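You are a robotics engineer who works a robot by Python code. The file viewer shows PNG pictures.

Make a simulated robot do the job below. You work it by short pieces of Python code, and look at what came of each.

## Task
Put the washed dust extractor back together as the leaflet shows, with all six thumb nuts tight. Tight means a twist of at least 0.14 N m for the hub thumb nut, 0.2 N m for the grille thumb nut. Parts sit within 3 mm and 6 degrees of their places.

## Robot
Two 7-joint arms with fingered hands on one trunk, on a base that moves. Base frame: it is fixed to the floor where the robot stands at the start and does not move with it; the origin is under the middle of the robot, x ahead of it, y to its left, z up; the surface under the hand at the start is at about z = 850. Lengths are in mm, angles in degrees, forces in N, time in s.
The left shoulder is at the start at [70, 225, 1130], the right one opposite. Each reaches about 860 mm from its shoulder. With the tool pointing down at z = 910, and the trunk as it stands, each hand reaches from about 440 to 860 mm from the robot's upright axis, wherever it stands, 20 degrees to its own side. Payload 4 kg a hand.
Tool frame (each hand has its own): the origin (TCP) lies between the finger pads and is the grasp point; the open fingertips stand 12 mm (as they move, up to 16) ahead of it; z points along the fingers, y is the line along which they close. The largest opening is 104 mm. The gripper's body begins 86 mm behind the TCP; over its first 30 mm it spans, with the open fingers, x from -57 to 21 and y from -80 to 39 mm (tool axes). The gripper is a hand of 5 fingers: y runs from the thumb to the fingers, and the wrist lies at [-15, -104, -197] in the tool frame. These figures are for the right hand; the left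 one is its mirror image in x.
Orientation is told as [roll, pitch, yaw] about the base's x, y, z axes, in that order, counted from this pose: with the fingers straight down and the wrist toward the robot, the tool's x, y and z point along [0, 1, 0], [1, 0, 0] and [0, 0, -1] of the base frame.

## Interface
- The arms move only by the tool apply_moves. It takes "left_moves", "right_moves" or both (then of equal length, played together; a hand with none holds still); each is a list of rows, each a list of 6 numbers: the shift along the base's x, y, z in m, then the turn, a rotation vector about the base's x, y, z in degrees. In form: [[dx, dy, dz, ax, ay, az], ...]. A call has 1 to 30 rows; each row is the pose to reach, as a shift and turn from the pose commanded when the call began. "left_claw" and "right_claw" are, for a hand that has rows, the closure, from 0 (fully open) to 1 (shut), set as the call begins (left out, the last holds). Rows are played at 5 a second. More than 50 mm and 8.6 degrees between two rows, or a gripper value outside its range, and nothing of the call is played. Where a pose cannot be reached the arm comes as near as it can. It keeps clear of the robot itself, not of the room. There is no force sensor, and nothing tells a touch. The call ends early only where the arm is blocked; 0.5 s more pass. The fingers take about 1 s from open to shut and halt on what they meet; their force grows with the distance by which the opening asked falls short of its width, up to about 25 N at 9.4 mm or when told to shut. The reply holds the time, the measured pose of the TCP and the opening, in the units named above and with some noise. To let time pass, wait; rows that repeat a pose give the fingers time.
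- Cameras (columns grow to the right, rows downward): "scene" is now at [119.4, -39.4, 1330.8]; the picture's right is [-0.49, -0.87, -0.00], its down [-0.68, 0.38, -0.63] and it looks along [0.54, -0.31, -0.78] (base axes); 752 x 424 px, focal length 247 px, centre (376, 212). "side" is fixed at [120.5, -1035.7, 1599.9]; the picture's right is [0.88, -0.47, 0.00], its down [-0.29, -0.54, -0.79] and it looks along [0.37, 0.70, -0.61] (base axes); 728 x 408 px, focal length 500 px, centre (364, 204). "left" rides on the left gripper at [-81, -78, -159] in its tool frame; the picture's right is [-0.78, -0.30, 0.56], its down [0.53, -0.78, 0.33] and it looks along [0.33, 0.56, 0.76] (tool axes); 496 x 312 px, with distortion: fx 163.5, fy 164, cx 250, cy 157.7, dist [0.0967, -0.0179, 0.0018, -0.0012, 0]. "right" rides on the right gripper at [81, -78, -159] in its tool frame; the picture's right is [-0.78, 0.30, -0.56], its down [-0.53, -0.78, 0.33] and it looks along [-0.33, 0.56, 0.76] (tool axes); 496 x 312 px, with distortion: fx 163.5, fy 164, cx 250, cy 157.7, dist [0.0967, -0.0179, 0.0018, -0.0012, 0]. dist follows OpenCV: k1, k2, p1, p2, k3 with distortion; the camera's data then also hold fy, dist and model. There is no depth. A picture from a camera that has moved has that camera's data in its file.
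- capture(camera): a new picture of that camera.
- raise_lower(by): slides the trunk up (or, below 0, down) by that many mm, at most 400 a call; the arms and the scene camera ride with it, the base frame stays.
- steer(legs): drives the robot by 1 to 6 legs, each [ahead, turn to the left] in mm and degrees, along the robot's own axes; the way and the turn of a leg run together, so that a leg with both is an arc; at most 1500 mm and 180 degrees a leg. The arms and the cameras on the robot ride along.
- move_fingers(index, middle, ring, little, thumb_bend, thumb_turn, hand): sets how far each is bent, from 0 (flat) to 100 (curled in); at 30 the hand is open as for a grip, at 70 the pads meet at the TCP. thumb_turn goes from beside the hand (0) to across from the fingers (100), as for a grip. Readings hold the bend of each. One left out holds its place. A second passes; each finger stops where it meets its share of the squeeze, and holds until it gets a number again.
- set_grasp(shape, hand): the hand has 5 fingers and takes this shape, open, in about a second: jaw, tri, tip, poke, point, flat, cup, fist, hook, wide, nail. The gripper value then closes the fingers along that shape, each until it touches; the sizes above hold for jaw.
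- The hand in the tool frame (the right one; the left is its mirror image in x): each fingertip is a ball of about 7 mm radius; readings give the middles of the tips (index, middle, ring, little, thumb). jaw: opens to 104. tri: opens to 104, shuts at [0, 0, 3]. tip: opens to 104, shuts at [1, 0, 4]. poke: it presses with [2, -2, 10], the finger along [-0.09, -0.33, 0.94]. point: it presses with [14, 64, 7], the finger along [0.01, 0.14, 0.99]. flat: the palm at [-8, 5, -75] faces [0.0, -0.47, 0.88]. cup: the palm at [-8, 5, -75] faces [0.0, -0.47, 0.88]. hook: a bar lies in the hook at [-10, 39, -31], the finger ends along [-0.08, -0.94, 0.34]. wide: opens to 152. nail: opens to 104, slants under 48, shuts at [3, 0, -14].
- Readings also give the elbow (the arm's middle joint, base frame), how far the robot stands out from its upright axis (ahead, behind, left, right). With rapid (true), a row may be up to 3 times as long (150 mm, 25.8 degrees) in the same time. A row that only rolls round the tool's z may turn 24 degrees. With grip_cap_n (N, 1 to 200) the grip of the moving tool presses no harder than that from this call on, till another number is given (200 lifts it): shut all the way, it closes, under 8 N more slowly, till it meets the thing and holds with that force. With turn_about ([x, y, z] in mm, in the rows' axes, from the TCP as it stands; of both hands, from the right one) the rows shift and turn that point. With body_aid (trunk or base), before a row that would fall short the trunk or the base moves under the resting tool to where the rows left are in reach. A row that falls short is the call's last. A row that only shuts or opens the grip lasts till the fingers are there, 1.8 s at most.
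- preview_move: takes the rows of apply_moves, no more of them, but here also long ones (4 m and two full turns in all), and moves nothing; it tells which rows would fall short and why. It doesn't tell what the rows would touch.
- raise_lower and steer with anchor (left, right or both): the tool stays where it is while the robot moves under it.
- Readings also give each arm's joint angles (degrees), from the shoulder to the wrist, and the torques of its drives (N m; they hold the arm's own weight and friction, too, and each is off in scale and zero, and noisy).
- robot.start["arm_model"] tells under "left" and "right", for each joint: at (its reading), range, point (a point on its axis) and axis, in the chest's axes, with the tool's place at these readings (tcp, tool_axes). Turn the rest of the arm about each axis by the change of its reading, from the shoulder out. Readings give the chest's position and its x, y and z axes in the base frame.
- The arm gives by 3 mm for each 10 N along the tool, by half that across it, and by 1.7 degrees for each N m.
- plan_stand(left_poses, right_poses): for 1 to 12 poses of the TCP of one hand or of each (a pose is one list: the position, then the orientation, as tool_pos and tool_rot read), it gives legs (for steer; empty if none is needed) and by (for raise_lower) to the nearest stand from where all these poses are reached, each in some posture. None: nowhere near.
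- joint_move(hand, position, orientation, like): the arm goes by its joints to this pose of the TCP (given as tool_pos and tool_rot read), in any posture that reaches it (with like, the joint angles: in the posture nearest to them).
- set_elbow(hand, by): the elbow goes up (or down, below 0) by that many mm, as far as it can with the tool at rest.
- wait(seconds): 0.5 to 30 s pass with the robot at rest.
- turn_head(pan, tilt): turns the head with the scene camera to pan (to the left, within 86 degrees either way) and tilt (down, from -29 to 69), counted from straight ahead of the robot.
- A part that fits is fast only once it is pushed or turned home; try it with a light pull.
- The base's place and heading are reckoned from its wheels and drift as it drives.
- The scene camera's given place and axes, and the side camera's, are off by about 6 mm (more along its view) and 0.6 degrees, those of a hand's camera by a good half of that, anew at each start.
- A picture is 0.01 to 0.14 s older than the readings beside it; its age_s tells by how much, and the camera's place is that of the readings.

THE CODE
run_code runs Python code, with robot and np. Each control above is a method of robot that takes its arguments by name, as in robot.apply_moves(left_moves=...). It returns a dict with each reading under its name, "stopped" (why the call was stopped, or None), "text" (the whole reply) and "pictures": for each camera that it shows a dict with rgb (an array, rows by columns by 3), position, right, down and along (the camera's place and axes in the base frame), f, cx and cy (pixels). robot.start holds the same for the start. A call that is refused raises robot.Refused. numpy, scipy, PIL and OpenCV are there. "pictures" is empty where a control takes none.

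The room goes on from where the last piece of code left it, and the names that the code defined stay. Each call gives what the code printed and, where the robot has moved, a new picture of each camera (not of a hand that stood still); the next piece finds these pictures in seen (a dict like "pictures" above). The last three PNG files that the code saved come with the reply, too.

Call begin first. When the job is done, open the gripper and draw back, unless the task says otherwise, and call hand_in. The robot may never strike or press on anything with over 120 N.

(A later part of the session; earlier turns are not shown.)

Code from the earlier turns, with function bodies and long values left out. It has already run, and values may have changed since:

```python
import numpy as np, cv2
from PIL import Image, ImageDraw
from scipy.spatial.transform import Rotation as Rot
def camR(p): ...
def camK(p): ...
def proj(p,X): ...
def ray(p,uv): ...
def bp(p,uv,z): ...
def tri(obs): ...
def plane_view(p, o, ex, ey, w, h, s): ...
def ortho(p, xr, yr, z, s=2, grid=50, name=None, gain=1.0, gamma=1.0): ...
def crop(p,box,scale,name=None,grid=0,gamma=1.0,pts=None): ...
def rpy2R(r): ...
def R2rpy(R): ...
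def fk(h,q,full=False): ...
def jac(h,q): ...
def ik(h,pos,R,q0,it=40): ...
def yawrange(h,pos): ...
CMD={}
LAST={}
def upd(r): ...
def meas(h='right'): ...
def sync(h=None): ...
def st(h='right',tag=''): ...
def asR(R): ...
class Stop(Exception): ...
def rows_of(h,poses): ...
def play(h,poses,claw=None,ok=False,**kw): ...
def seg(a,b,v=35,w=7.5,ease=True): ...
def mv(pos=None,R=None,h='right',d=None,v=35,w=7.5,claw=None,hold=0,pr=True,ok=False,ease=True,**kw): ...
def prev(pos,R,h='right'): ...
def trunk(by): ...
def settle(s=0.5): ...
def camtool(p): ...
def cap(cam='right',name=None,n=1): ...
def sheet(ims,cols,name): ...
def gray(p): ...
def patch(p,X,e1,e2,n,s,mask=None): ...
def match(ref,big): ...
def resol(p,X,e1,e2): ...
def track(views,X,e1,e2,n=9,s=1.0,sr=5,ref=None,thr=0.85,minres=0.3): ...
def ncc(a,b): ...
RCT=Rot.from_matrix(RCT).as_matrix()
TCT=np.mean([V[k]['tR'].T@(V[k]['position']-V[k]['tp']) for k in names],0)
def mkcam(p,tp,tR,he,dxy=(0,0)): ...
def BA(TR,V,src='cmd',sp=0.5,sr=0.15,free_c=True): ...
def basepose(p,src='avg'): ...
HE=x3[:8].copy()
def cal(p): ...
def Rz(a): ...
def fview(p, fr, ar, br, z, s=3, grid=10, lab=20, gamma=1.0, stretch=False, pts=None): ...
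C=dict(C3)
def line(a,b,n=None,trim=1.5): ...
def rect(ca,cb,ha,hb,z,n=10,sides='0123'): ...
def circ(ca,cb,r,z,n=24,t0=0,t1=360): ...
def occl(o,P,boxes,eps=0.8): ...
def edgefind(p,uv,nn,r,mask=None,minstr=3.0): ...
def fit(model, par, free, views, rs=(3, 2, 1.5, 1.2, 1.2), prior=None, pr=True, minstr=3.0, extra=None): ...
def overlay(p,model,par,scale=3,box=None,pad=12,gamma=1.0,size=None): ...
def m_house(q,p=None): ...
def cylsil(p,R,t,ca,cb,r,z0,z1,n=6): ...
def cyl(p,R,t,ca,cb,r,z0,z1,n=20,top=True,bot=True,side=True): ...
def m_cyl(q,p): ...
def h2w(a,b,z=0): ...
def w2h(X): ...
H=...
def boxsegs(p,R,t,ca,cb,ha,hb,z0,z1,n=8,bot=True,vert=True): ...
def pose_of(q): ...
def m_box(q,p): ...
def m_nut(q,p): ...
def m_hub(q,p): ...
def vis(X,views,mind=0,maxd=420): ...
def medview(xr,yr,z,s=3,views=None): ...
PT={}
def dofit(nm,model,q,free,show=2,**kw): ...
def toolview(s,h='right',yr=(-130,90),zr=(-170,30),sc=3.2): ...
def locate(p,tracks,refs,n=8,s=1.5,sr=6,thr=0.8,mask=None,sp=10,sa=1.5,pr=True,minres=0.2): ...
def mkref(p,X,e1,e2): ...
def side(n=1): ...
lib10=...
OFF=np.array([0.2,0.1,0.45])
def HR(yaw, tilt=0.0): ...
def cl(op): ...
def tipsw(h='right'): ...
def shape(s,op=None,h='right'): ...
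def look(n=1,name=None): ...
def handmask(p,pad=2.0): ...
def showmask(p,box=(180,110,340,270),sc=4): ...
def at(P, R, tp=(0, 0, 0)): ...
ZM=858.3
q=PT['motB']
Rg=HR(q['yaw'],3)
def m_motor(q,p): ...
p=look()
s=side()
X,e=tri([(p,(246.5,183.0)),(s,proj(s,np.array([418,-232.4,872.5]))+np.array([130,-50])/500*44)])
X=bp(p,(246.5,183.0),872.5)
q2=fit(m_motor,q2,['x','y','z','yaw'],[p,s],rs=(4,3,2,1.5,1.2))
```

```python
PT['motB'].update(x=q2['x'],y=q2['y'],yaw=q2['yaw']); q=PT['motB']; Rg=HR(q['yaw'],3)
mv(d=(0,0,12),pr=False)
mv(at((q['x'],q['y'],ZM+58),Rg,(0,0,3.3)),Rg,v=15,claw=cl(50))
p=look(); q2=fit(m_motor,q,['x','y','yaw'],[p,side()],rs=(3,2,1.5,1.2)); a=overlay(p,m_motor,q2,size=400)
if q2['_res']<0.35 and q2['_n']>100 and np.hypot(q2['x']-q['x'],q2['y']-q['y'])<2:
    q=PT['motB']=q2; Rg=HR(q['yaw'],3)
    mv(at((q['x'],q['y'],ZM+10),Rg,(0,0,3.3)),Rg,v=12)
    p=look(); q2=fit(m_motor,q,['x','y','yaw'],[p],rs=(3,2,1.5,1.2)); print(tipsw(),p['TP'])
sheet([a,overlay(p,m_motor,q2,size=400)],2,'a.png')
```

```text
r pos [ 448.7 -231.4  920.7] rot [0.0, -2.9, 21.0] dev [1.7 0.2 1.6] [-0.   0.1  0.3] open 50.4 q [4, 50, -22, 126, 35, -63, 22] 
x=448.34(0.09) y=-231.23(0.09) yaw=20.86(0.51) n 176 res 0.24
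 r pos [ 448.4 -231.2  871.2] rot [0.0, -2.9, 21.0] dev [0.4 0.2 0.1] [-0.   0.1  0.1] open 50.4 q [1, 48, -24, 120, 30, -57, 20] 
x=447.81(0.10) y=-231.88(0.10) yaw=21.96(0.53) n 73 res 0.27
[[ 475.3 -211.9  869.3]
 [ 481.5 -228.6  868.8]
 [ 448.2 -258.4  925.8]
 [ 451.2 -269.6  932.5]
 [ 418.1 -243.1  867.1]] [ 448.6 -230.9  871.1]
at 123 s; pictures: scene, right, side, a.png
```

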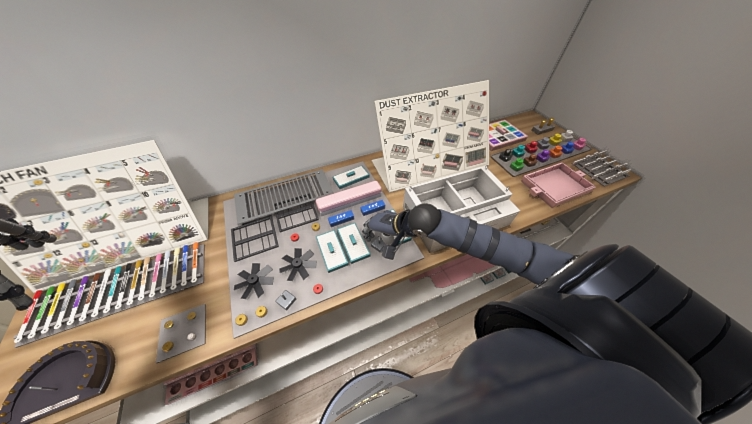

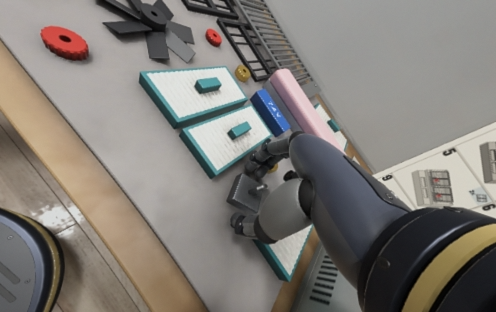

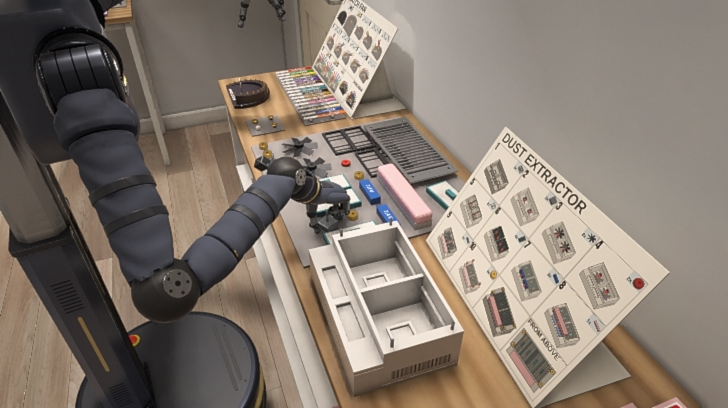

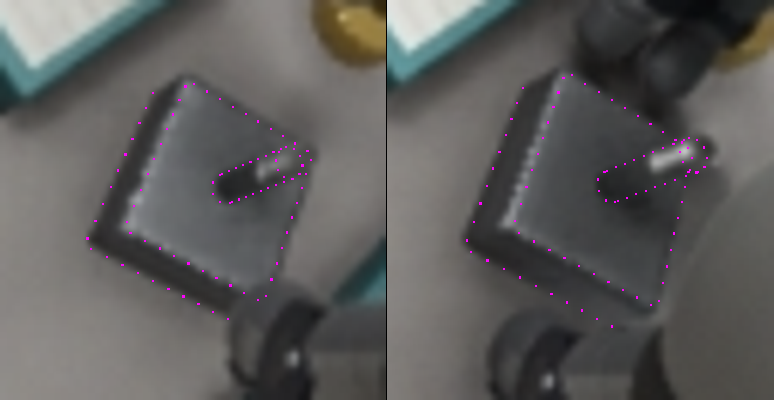

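```python
print(LAST['right_elbow'])
mv(claw=1.0,grip_cap_n=10,hold=1); print(LAST['right_fingertips'])
p0=look()
mv(d=(0,0,40),v=10); print(LAST['right_fingertips'])
lib11=r'''
def inhand(model,q,p,free,rs=(3,2,1.5,1.2),prior=None,pr=True):
    # q in a frame riding with the tool: q['Rg'] is the tool's orientation at the grasp, origin the TCP
    def m(par,pp):
        W=pp['TR']@par['Rg'].T
        v=dict(pp); v['position']=W.T@(pp['position']-pp['TP'])
        R,t,s,b=model(par,v)
        return W@R,W@t+pp['TP'],s,b
    ps=p if isinstance(p,list) else [p]
    if free: q=fit(m,q,free,ps,rs=rs,prior=prior,pr=pr)
    return q,m
def grasped(q,p):
    g=dict(q); g['x']=q['x']-p['TP'][0]; g['y']=q['y']-p['TP'][1]; g['z']=q['z']-p['TP'][2]; g['Rg']=p['TR'].copy(); return g
def cmd_for(g,P,yaw,tilt=None):
    # tool command that brings the held part's origin to P with this yaw, level
    R,t=pose_of(g); Ro=Rz(yaw) if tilt is None else tilt@Rz(yaw); W=Ro@R.T
    return np.array(P,float)-W@t-OFF,W@g['Rg']
def held_now(g,p):
    R,t=pose_of(g); W=p['TR']@g['Rg'].T; Rw=W@R
    e=Rot.from_matrix(Rw).as_euler('ZYX',degrees=True)
    return W@t+p['TP'],e
'''
exec(lib11)
PT['motB'].update(ha=17.2,h=13.8,hs=40)
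G=grasped(PT['motB'],p0); print({k:round(G[k],2) for k in('x','y','z','yaw')})
p=look(2); G['ra']=0;G['rb']=0
G1,m=inhand(m_motor,G,p,['x','y','yaw'])
G2,m=inhand(m_motor,G1,p,['x','y','z','yaw','ra','rb'],prior=dict(z=0.5,ra=2,rb=2))
sheet([overlay(p,m,G1,size=400),overlay(p,m,G2,size=400)],2,'a.png')
```

```text
[91.4, -461.7, 1049.8]
 r pos [ 448.5 -231.3  871.3] rot [-0.2, -2.9, 20.9] dev [0.5 0.1 0.2] [-0.2  0.   0. ] open 31.0 q [1, 48, -24, 120, 30, -57, 20] 
[[8.1, 21.8, 4.1], [-7.5, 21.7, 3.0], [-24.3, -8.0, -62.1], [-35.9, -7.9, -66.5], [0.4, -25.6, 3.1]]
 r pos [ 448.8 -232.6  911.8] rot [-0.2, -2.9, 20.9] dev [ 0.8 -1.2  0.7] [-0.2  0.   0. ] open 30.9 q [3, 50, -22, 124, 34, -62, 21] 
[[8.1, 21.8, 4.1], [-7.5, 21.7, 3.0], [-26.1, -3.7, -66.1], [-37.5, -5.3, -69.5], [0.4, -25.6, 3.1]]
{'x': np.float64(-0.34), 'y': np.float64(-0.2), 'z': np.float64(-12.89), 'yaw': np.float64(20.86)}
x=-0.39(0.13) y=-0.14(0.09) yaw=20.74(0.53) n 55 res 0.26
x=-0.76(0.39) y=-0.39(0.20) z=-12.66(0.44) yaw=20.44(0.55) ra=-0.81(0.48) rb=0.64(0.65) n 54 res 0.15
at 127 s; pictures: scene, right, side, a.png
```

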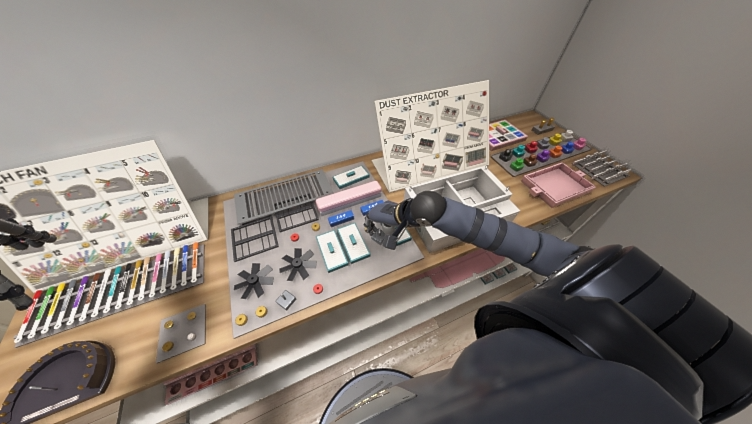

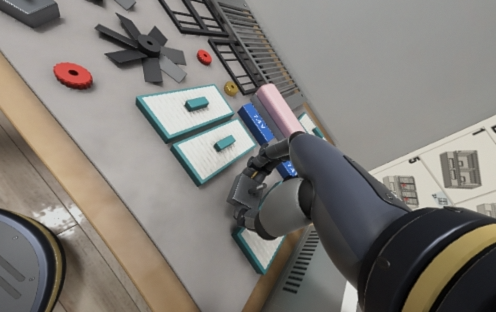

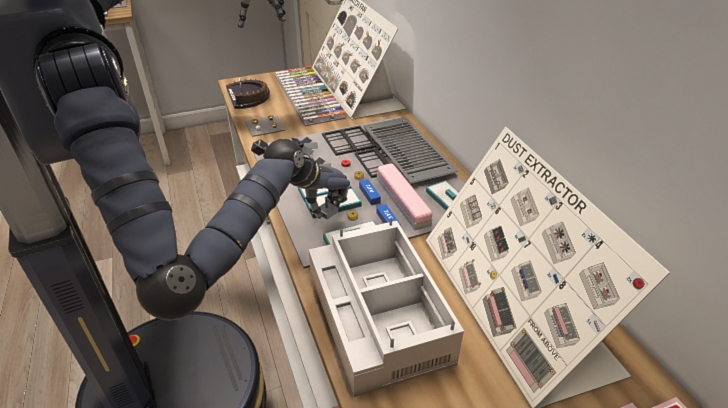

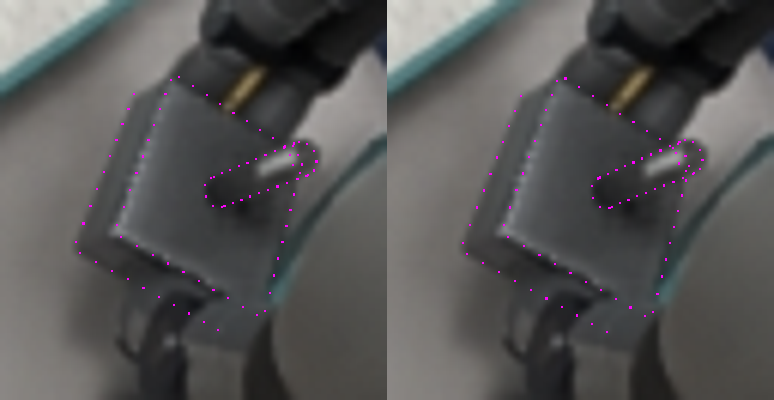

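```python
lib12=r'''
_mh=m_house
def m_house2(q,p=None):
    R,t,s,b=_mh(q,p)
    t=t+[0,0,q.get('dz',0)]
    for sa in(1,-1):
        for sb in(1,-1):
            if q.get('studs',1): s+=cyl(p,R,t,52*sa,137*sb,2.85,945.3,961.9,8)
    return R,t,s,b+q.get('boxes',[])
def hullmask(p,P,pad=2):
    uv=proj(p,P); uv=uv[uv[:,0]>-5e3]; m=np.zeros(p['rgb'].shape[:2],np.uint8)
    cv2.fillConvexPoly(m,cv2.convexHull(np.clip(uv,-3e3,3e3).astype(np.int32)),1)
    return cv2.dilate(m,np.ones((2*pad+1,2*pad+1),np.uint8))
def modelpts(m,g,p):
    R,t,s,b=m(g,p); return np.vstack([a[0] for a in s])@R.T+t
def shiftview(p,dR,c,d):
    q=dict(p); q['position']=dR@(p['position']-c)+c+d; q['TP']=dR@(p['TP']-c)+c+d; q['TR']=dR@p['TR']
    q['right'],q['down'],q['along']=camR(p)@dR.T; return q
def hloc(p,excl=None,free=('x','y','dz'),pr=True,model=None,rs=(2,1.5,1.2,1.0)):
    v=dict(p)
    if excl is not None: v['mask']=p['mask']|hullmask(p,excl)
    q=fit(model or m_house2,dict(H,dz=0),list(free),[v],rs=rs,pr=False,prior=dict(x=1,y=1,dz=0.5,yaw=0.5))
    d=np.array([H['x']-q['x'],H['y']-q['y'],-q['dz']])
    if pr: print('hloc',np.round(d,2).tolist(),'dyaw %.2f'%(H['yaw']-q['yaw']),'n',q['_n'],'res %.2f'%q['_res'])
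    return shiftview(p,Rz(H['yaw']-q['yaw']),np.array([q['x'],q['y'],0]),d)
def sideT(p,n=1):
    s=side(n); s['TP']=p['TP']; s['TR']=p['TR']; return s
'''
exec(lib12)
G=G1
mv(d=(0,0,75),v=25,pr=False)
tgt=h2w(0,-66,975); c,Rc=cmd_for(G,tgt,H['yaw']+90); print(c,R2rpy(Rc),prev(c,Rc)[:60]); print(prev(c-[0,0,114],Rc)[:60])
mv(c,Rc)
p=look(2); G1,m=inhand(m_motor,G,p,['x','y','yaw']); p=hloc(p,modelpts(m,G1,p),('x','y','dz','yaw'))
X,e=held_now(G1,p); print(w2h(X),e,LAST['right_elbow'])
sheet([overlay(p,m,G1,size=400),overlay(p,m_house2,H,size=700)],2,'a.png')
```

```text
[ 439.4 -575.1  987.4] [-0.1 -3.  81.2] every row is in reach
right fingertips at the last pose, as 
every row is in reach
right fingertips at the last pose, as 
 r pos [ 439. -575.  990.] rot [-0.2, -3.3, 81.2] dev [-0.4  0.1  2.6] [ 0.3 -0.1  0. ] open 30.5 q [38, 64, -17, 48, 98, -106, -105] 
x=-0.74(0.19) y=-0.18(0.11) yaw=22.27(0.76) n 43 res 0.25
hloc [0.03, -0.31, 0.18] dyaw 0.02 n 445 res 0.21
[  0.1 -66.6 975.9] [82.4 -0.3 -0.1] [178.5, -520.3, 1176.8]
at 131 s; pictures: scene, right, side, a.png
```

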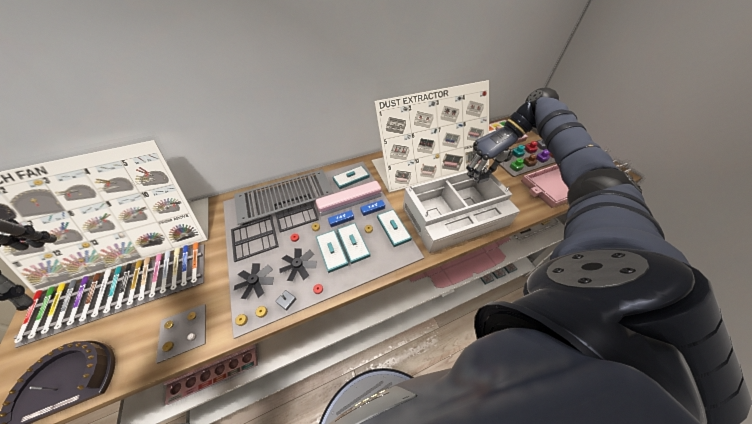

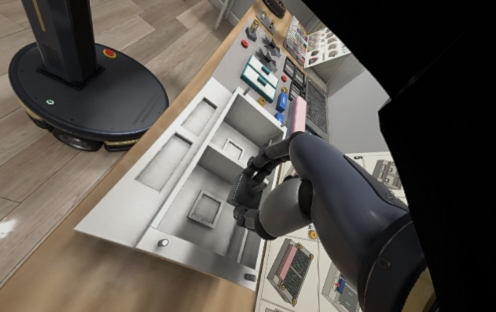

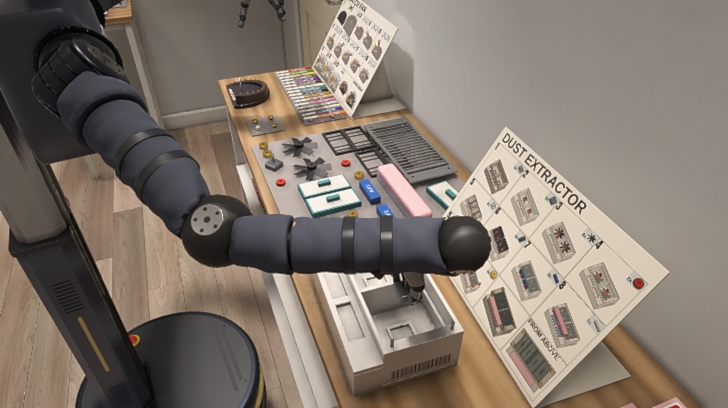

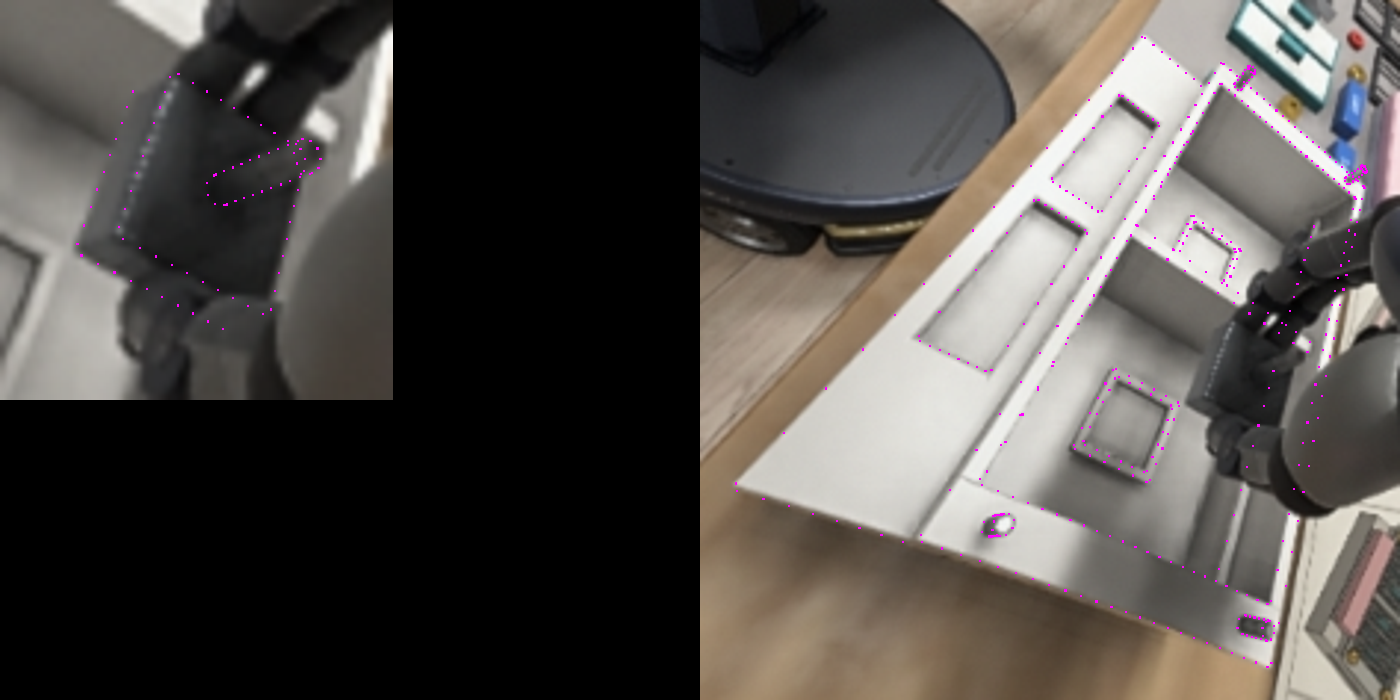

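```python
G=dict(G); G['yaw']=21.2; G['x']=-0.55
c,Rc=cmd_for(G,h2w(0,-66,915),H['yaw']+90); mv(c,Rc,v=15)
c,Rc=cmd_for(G,h2w(0,-66,872.5),H['yaw']+90); mv(c,Rc,v=8)
p=look(2); G1,m=inhand(m_motor,G,p,['x','y','yaw']); p=hloc(p,modelpts(m,G1,p))
X,e=held_now(G,p); print(w2h(X),e,LAST['right_fingertips'])
sheet([overlay(p,m,G,size=500,pad=20,gamma=0.6),overlay(p,m_house2,H,size=700)],2,'a.png')
```

```text
r pos [ 440.1 -575.9  928.6] rot [-0.2, -3.1, 81.1] dev [ 0.6 -0.9  1.2] [ 0.1 -0.1  0.4] open 30.3 q [37, 60, -18, 41, 95, -102, -112] 
 r pos [ 439.1 -574.7  885.4] rot [-0.1, -3.1, 81.1] dev [-0.4  0.3  0.5] [0.1 0.  0.4] open 30.0 q [39, 56, -20, 32, 91, -99, -119] 
x=-1.75(0.15) y=-0.32(0.08) yaw=20.59(0.55) n 56 res 0.12
hloc [0.53, 0.24, -0.23] dyaw 0.00 n 336 res 0.23
[  0.3 -65.5 872.4] [81.3 -0.1 -0.1] [[8.9, 21.3, 3.8], [-8.8, 21.9, 3.8], [-26.1, -3.7, -66.1], [-37.5, -5.3, -69.5], [0.3, -25.1, 1.9]]
at 135 s; pictures: scene, right, side, a.png
```

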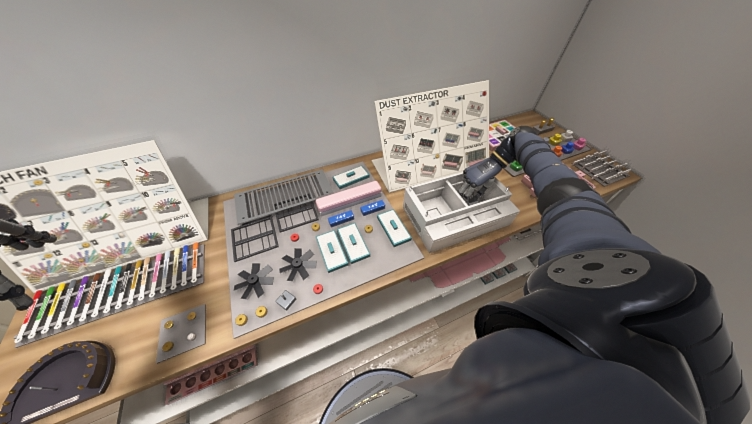

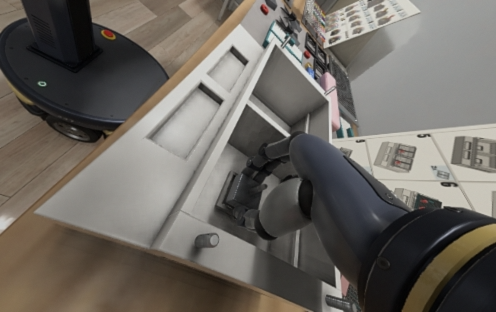

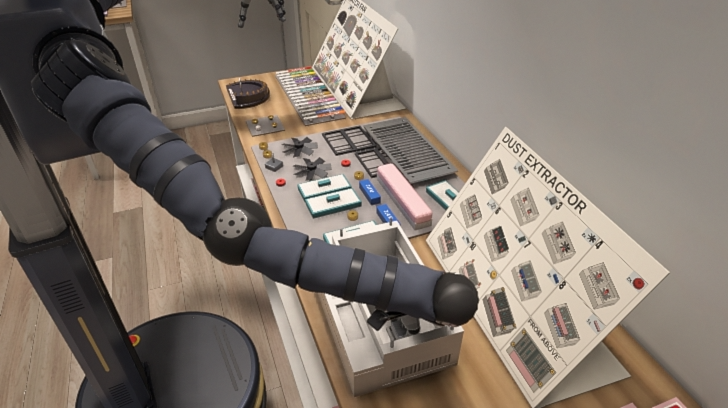

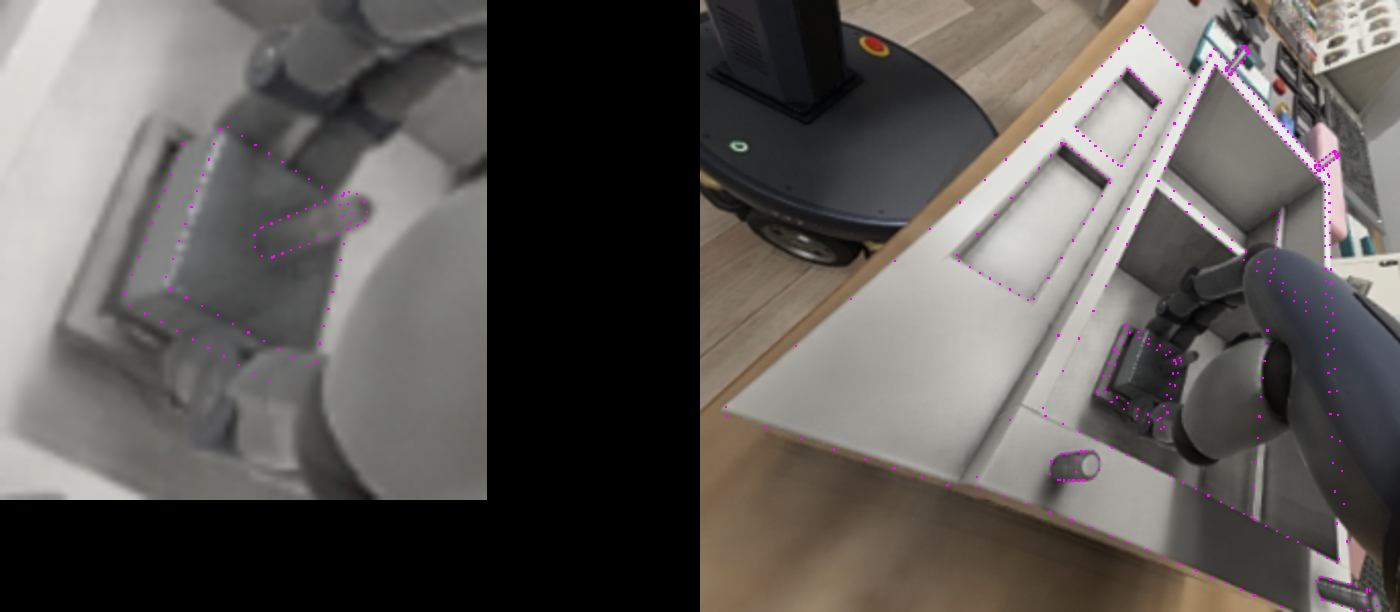

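```python
G=dict(G); G['x']=-1.3; G['y']=-0.25; G['yaw']=21.0
for dz in (4.5,2.5,2):
    mv(d=(0,0,-dz),v=2,pr=False); p=look(); p=hloc(p,modelpts(m,G,p),pr=False); X,e=held_now(G,p)
    print(w2h(X),e,'dev',p['TP']-CMD['right'][0],LAST['right_fingertips'][0],LAST['right_fingertips'][4],LAST['right_joint torques'])
G1,m=inhand(m_motor,G,p,['x','y','yaw'])
sheet([overlay(p,m,G,size=500,pad=20,gamma=0.6)],2,'a.png')
```

```text
[  0.3 -65.6 867.7] [81.1 -0.3 -0.1] dev [0.8 1.1 0.2] [8.9, 21.3, 3.8] [0.3, -25.1, 1.9] [9.7, 11.87, 2.85, 3.56, 0.79, -0.38, 0.08]
[  0.1 -65.9 866.4] [80.6 -0.1 -0.1] dev [0.5 0.9 1.4] [8.9, 21.3, 3.8] [0.3, -25.1, 1.9] [8.76, 11.16, 2.54, 3.14, 0.62, -0.31, 0.04]
[  0.1 -66.  866. ] [80.6  0.  -0.1] dev [0.6 0.8 3. ] [8.9, 21.3, 3.8] [0.2, -23.9, 2.7] [8.57, 10.02, 1.8, 2.4, 0.44, -0.1, -0.08]
x=-2.09(0.16) y=-0.18(0.10) yaw=17.79(0.68) n 53 res 0.25
at 137 s; pictures: scene, right, side, a.png
```

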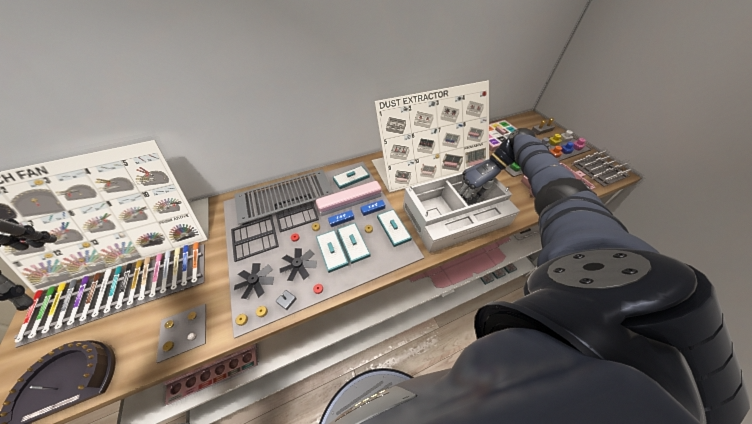

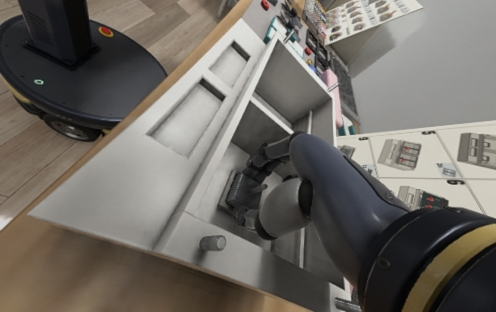

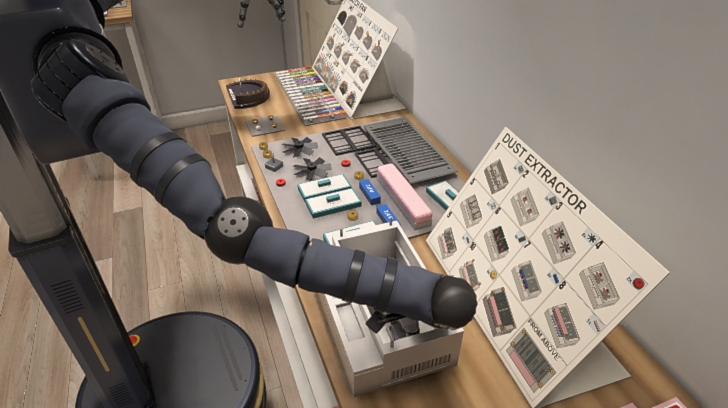

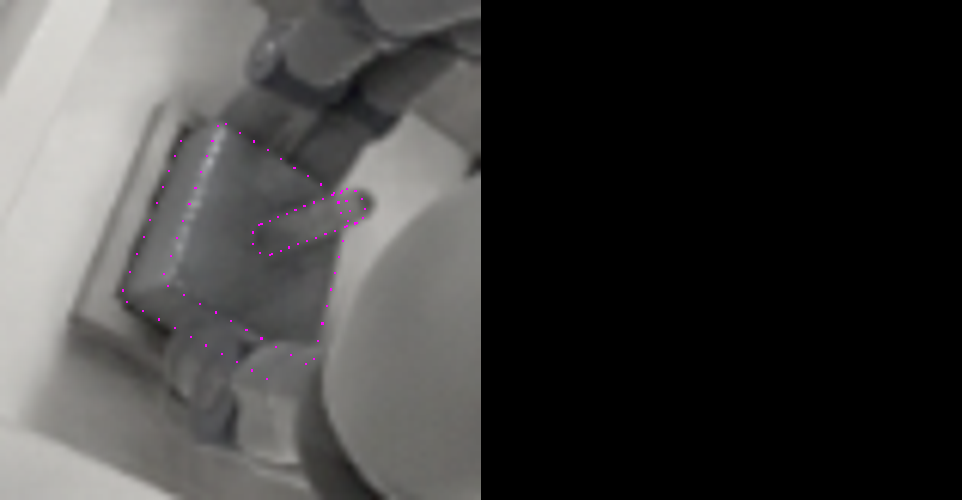

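```python
pa=hloc(look(3),modelpts(m,G,p))
mv(d=(0,0,3.5),v=2)
pb=hloc(look(3),modelpts(m,G,p))
fr=(H['x'],H['y'],H['yaw'])
sheet([fview(v,fr,(-30,30),(-96,-36),866.4,8,5,10,stretch=True) for v in (pa,pb)]+[fview(v,fr,(-30,30),(-96,-36),z,8,5,10,stretch=True) for v,z in ((pb,881),)],3,'a.png')
G1,m=inhand(m_motor,G,pb,['x','y','yaw']); print(w2h(held_now(G1,pb)[0]))
```

```text
hloc [0.07, 0.77, 0.61] dyaw 0.00 n 322 res 0.22
 r pos [ 439.1 -576.1  879. ] rot [-0.1, -3.1, 80.6] dev [-0.4 -1.1 -0.4] [ 0.1  0.  -0.1] open 28.5 q [39, 55, -20, 31, 91, -99, -119] 
hloc [0.4, 0.73, 0.41] dyaw 0.00 n 323 res 0.22
x=-2.75(0.18) y=-0.53(0.10) yaw=19.69(0.76) n 51 res 0.21
[ -0.5 -67.7 867.1]
at 138 s; pictures: scene, side, a.png
```

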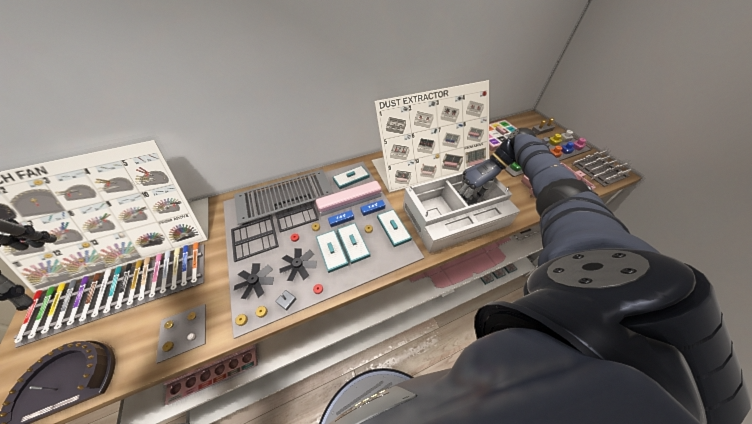

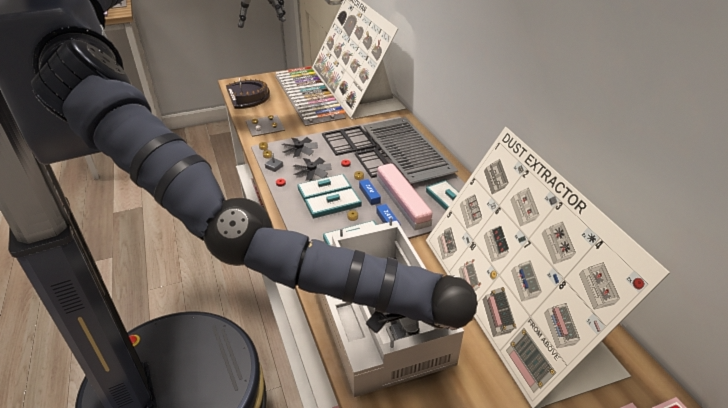

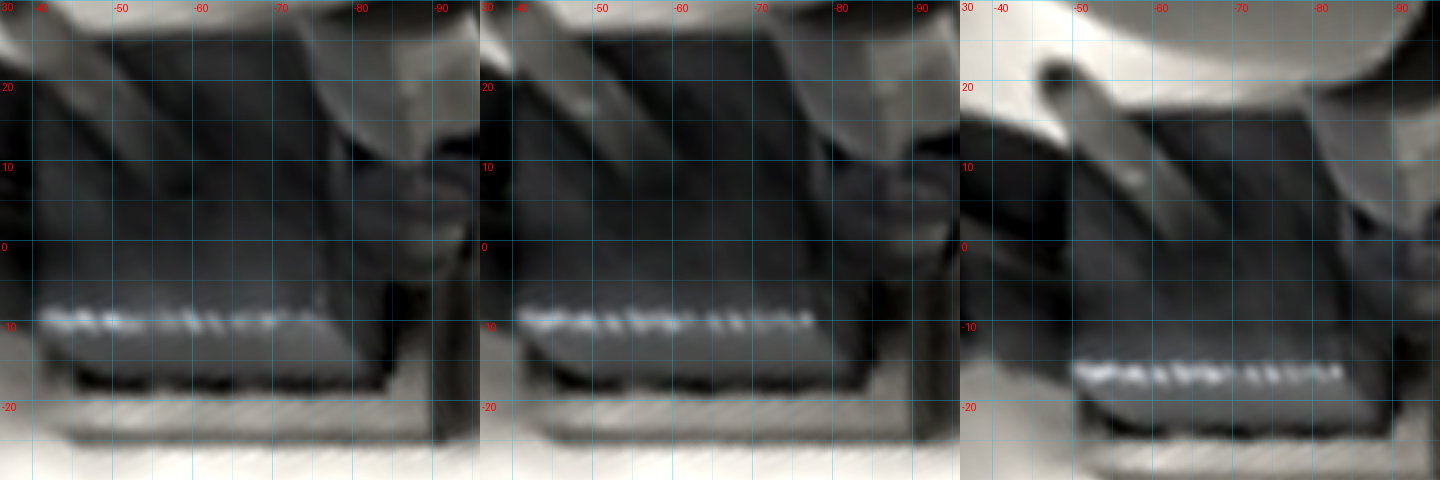

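```python
mv(d=Rz(H['yaw'])@[0,1.0,0],v=2,pr=False)
for dz in (2.0,1.2):
    mv(d=(0,0,-dz),v=2,pr=False); p=look(); p=hloc(p,modelpts(m,G,p),pr=False); X,e=held_now(G1,p); print(w2h(X),e,'dev',p['TP']-CMD['right'][0])
mv(claw=cl(41),hold=2)
p=look(2); X=h2w(0,-66,861.5); q=dict(PT['motB'],x=X[0],y=X[1],z=X[2],yaw=H['yaw']+90)
p=hloc(p,modelpts(m_motor,q,p))
sheet([fview(p,fr,(-30,30),(-96,-36),z,8,5,10,stretch=True) for z in (866.4,875.5)]+[overlay(p,m_motor,q,size=480,pad=20,gamma=0.6)],3,'a.png')
```

```text
[ -0.5 -66.8 866.6] [79.4 -0.  -0.2] dev [0.2 0.5 2. ]
[ -0.4 -67.2 866.4] [79.3  0.2 -0.1] dev [0.3 0.2 3. ]
 r pos [ 439.8 -573.6  876.3] rot [-0.1, -3.0, 80.6] dev [0.1 0.4 0.1] [ 0.   0.  -0.1] open 41.0 q [39, 55, -20, 30, 91, -99, -120] 
hloc [0.22, -0.07, -0.05] dyaw 0.00 n 313 res 0.24
at 142 s; pictures: scene, right, side, a.png
```

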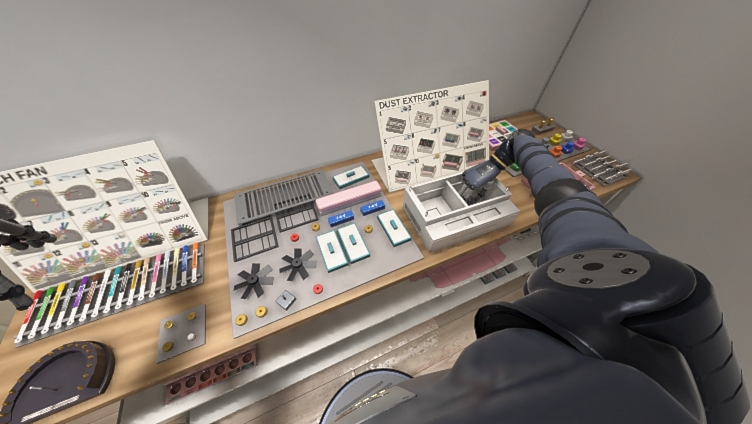

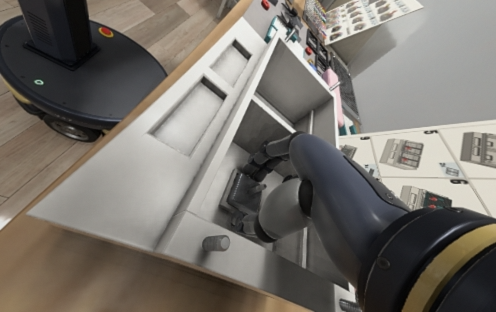

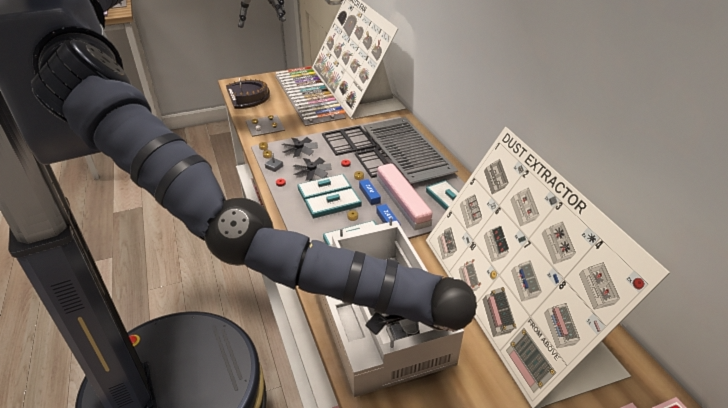

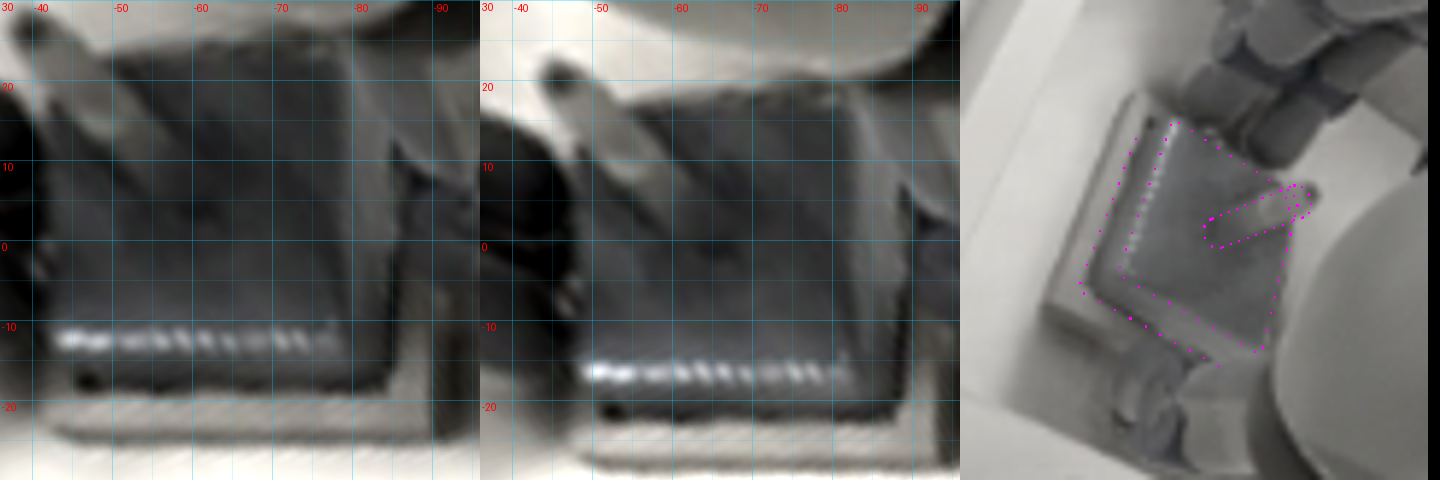

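```python
q['ra']=0;q['rb']=0
q1=fit(m_motor,q,['x','y','z','yaw','ra','rb'],[p],prior=dict(z=2,ra=5,rb=5))
mv(d=(0,0,110),v=15,pr=False)
mv((490,-630,1000),0); v1=hloc(look(2))
mv((470,-670,1000),-40); v2=hloc(look(2))
q1=fit(m_motor,q1,['x','y','z','yaw','ra','rb'],[p,v1,v2],prior=dict(z=2,ra=5,rb=5)); print(w2h((q1['x'],q1['y'],q1['z'])))
sheet([overlay(v,m_motor,q1,size=480,pad=12,gamma=0.7) for v in (p,v1,v2)],3,'a.png')
```

```text
x=439.81(0.43) y=-575.18(0.39) z=862.65(0.82) yaw=81.40(0.55) ra=-2.73(0.50) rb=-1.58(0.65) n 69 res 0.17
 r pos [ 490.3 -630.  1001.1] rot [-0.1, 0.2, 0.1] dev [0.3 0.  1.1] [-0.1  0.2  0.1] open 40.4 q [1, 80, -3, 75, 92, -50, -19] 
hloc [0.01, 0.22, 0.28] dyaw 0.00 n 302 res 0.15
 r pos [ 469.8 -670.7 1000.2] rot [0.0, -0.3, -39.7] dev [-0.2 -0.7  0.2] [-0.2 -0.2  0.3] open 40.4 q [-20, 85, 11, 83, 62, -50, 43] 
hloc [0.22, -0.38, -0.27] dyaw 0.00 n 197 res 0.12
x=441.08(0.11) y=-574.43(0.11) z=860.50(0.19) yaw=81.41(0.29) ra=-3.13(0.27) rb=-1.39(0.28) n 233 res 0.25
[  1.4 -64.8 860.5]
at 149 s; pictures: scene, right, side, a.png
```

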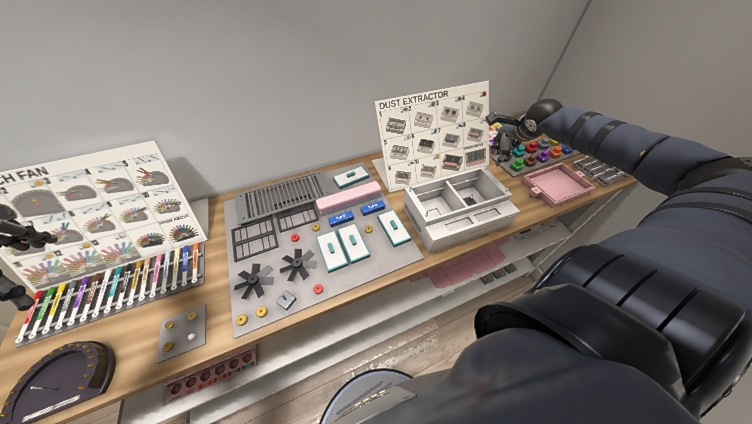

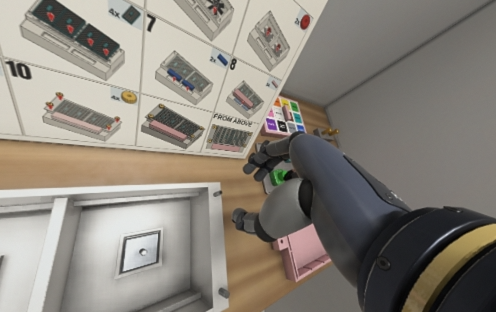

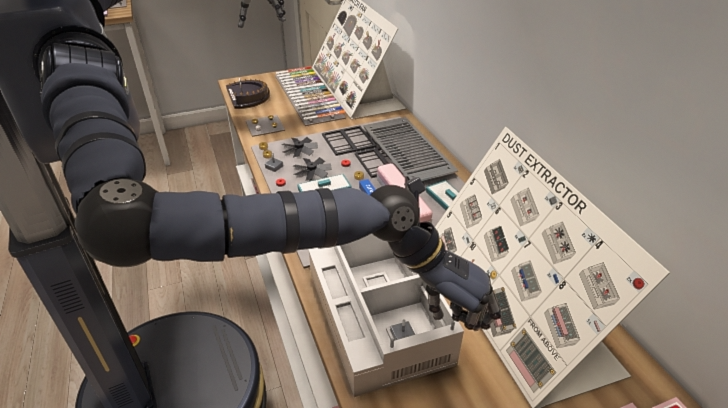

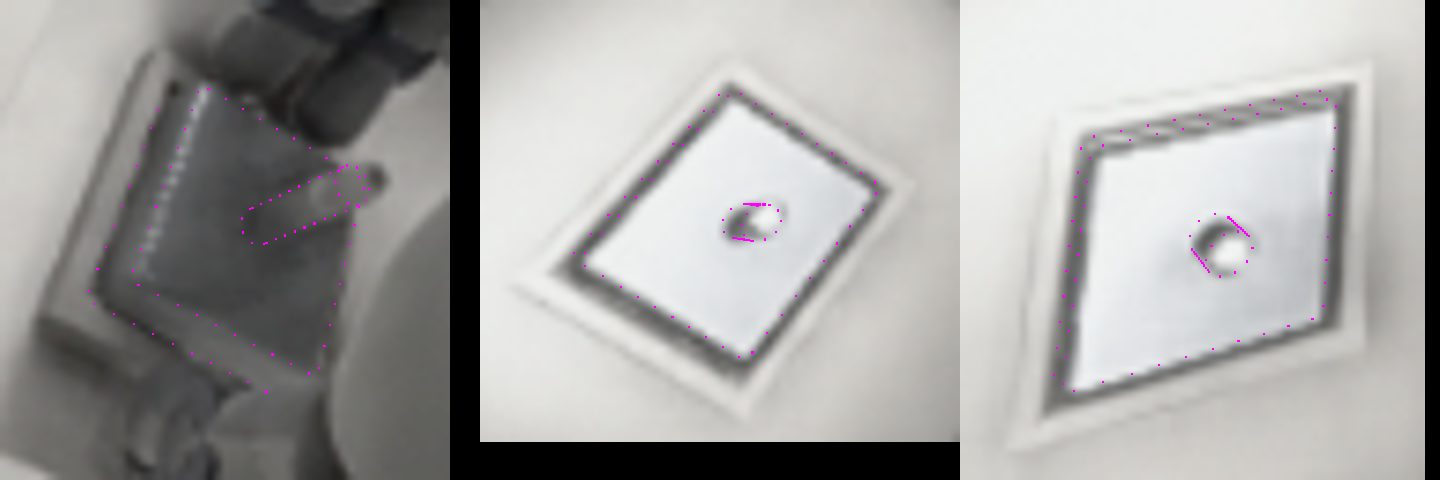

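```python
def m_mtop(q,p):
    R,t=pose_of(q); return R,t,rect(0,0,q['ha'],q['ha'],14.2,14),[]
mv((530,-560,1000),35); v3=hloc(look(2))
X=h2w(0,-66,861.5); q=dict(x=X[0],y=X[1],z=X[2],yaw=H['yaw'],ha=16.43,ra=0,rb=0)
q1=fit(m_mtop,q,['x','y','z','yaw','ra','rb'],[v1,v2,v3],rs=(2,1.5,1.2,1.0)); print(w2h((q1['x'],q1['y'],q1['z'])))
def m_shaft(q,p):
    R,t=pose_of(q); return R,t,cyl(p,R,t,0,0,2.9,14.2,q['hs'],12,bot=False),[]
s=side(3)
sheet([overlay(v,m_mtop,q1,size=370,pad=10,gamma=0.8) for v in (v1,v2,v3,s)],4,'a.png')
```

```text
r pos [ 530.5 -561.1 1001.4] rot [-0.2, 0.0, 35.1] dev [ 0.5 -1.1  1.4] [-0.2 -0.1  0.1] open 40.4 q [-66, 108, 37, 64, 149, -49, -72] 
hloc [0.36, -0.25, -0.06] dyaw 0.00 n 382 res 0.18
x=439.12(0.34) y=-574.93(0.41) z=861.13(0.42) yaw=-8.95(0.22) ra=-0.67(1.66) rb=0.80(1.44) n 168 res 0.08
[ -0.5 -65.6 861.1]
at 152 s; pictures: scene, right, side, a.png
```

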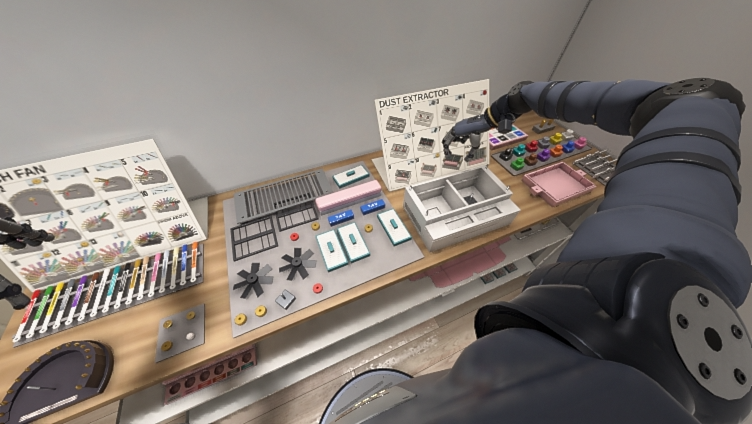

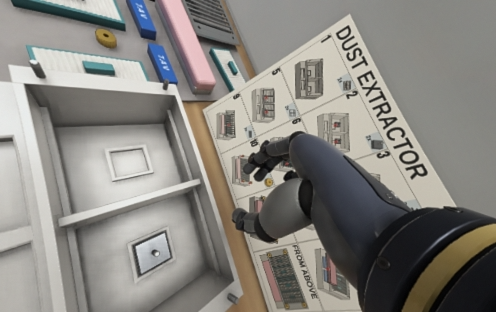

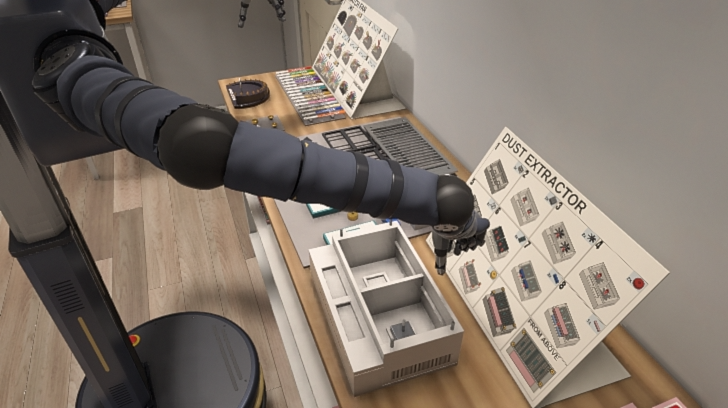

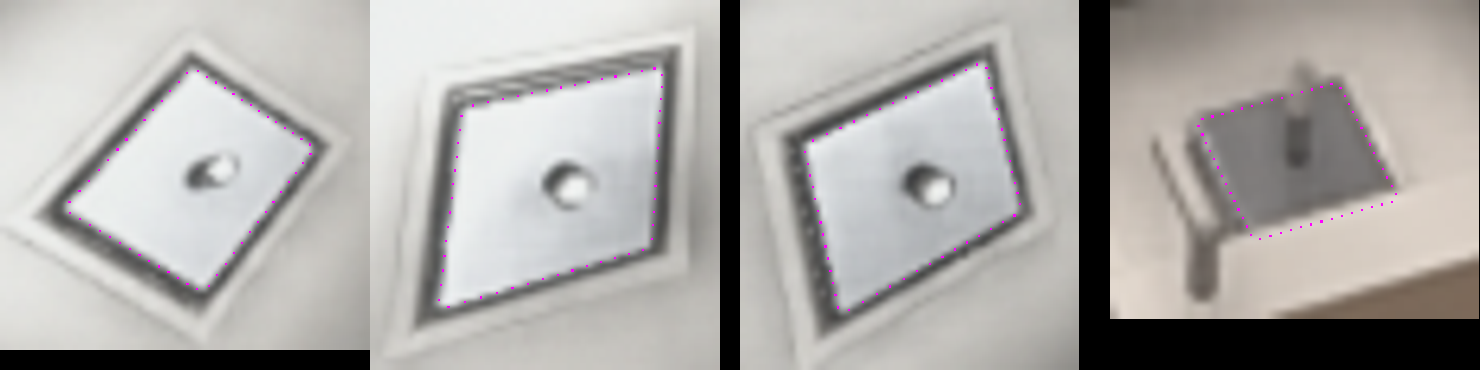

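```python
PT['motB'].update(x=q1['x'],y=q1['y'],z=861.3,yaw=q1['yaw'])
mv((470,-420,1030),0); print(LAST['right_elbow'])
def elbow(z,h='right'):
    e=LAST[h+'_elbow'][2]
    if abs(z-e)>15:
        r=upd(robot.set_elbow(hand=h,by=float(z-e))); st(h,'elbow %s'%LAST[h+'_elbow'])
elbow(1150)
q=PT['motA']; q.update(ha=17.2,h=13.8,hs=40,w=18); Rg=HR(q['yaw'],2)
mv((q['x'],q['y'],1000),Rg,claw=cl(50))
mv(at((q['x'],q['y'],ZM+60),Rg,(0,0,3.3)),Rg,v=20)
p=look(2); q2=fit(m_motor,q,['x','y','yaw'],[p],rs=(3,2,1.5,1.2)); overlay(p,m_motor,q,size=400,gamma=0.7).save('a.png')
```

```text
r pos [ 471.  -419.3 1030.9] rot [-0.1, -0.2, 0.2] dev [1.  0.7 0.9] [-0.1 -0.2  0.2] open 40.4 q [-21, 85, 14, 118, 63, -53, 34] 
[80.1, -552.7, 1251.5]
elbow [79.8, -525.0, 1143.5] r pos [ 470.2 -418.7 1029.8] rot [0.0, -0.1, 0.2] dev [ 0.2  1.3 -0.2] [ 0.  -0.1  0.2] open 40.4 q [-4, 66, 11, 118, 57, -72, 21] 
 r pos [423.3  56.8 999.2] rot [-0.3, -2.0, 27.8] dev [ 0.3  0.7 -0.8] [-0.3 -0.1  0.1] open 48.9 q [39, 10, -60, 121, 16, -98, 43] 
 r pos [423.8  55.8 922.7] rot [-0.3, -2.0, 27.8] dev [ 1.1 -0.2  1.6] [-0.3 -0.1  0.1] open 48.9 q [32, 14, -65, 115, 10, -85, 44] 
x=423.53(0.11) y=56.01(0.09) yaw=26.63(0.50) n 89 res 0.23
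at 160 s; pictures: scene, right, side, a.png
```

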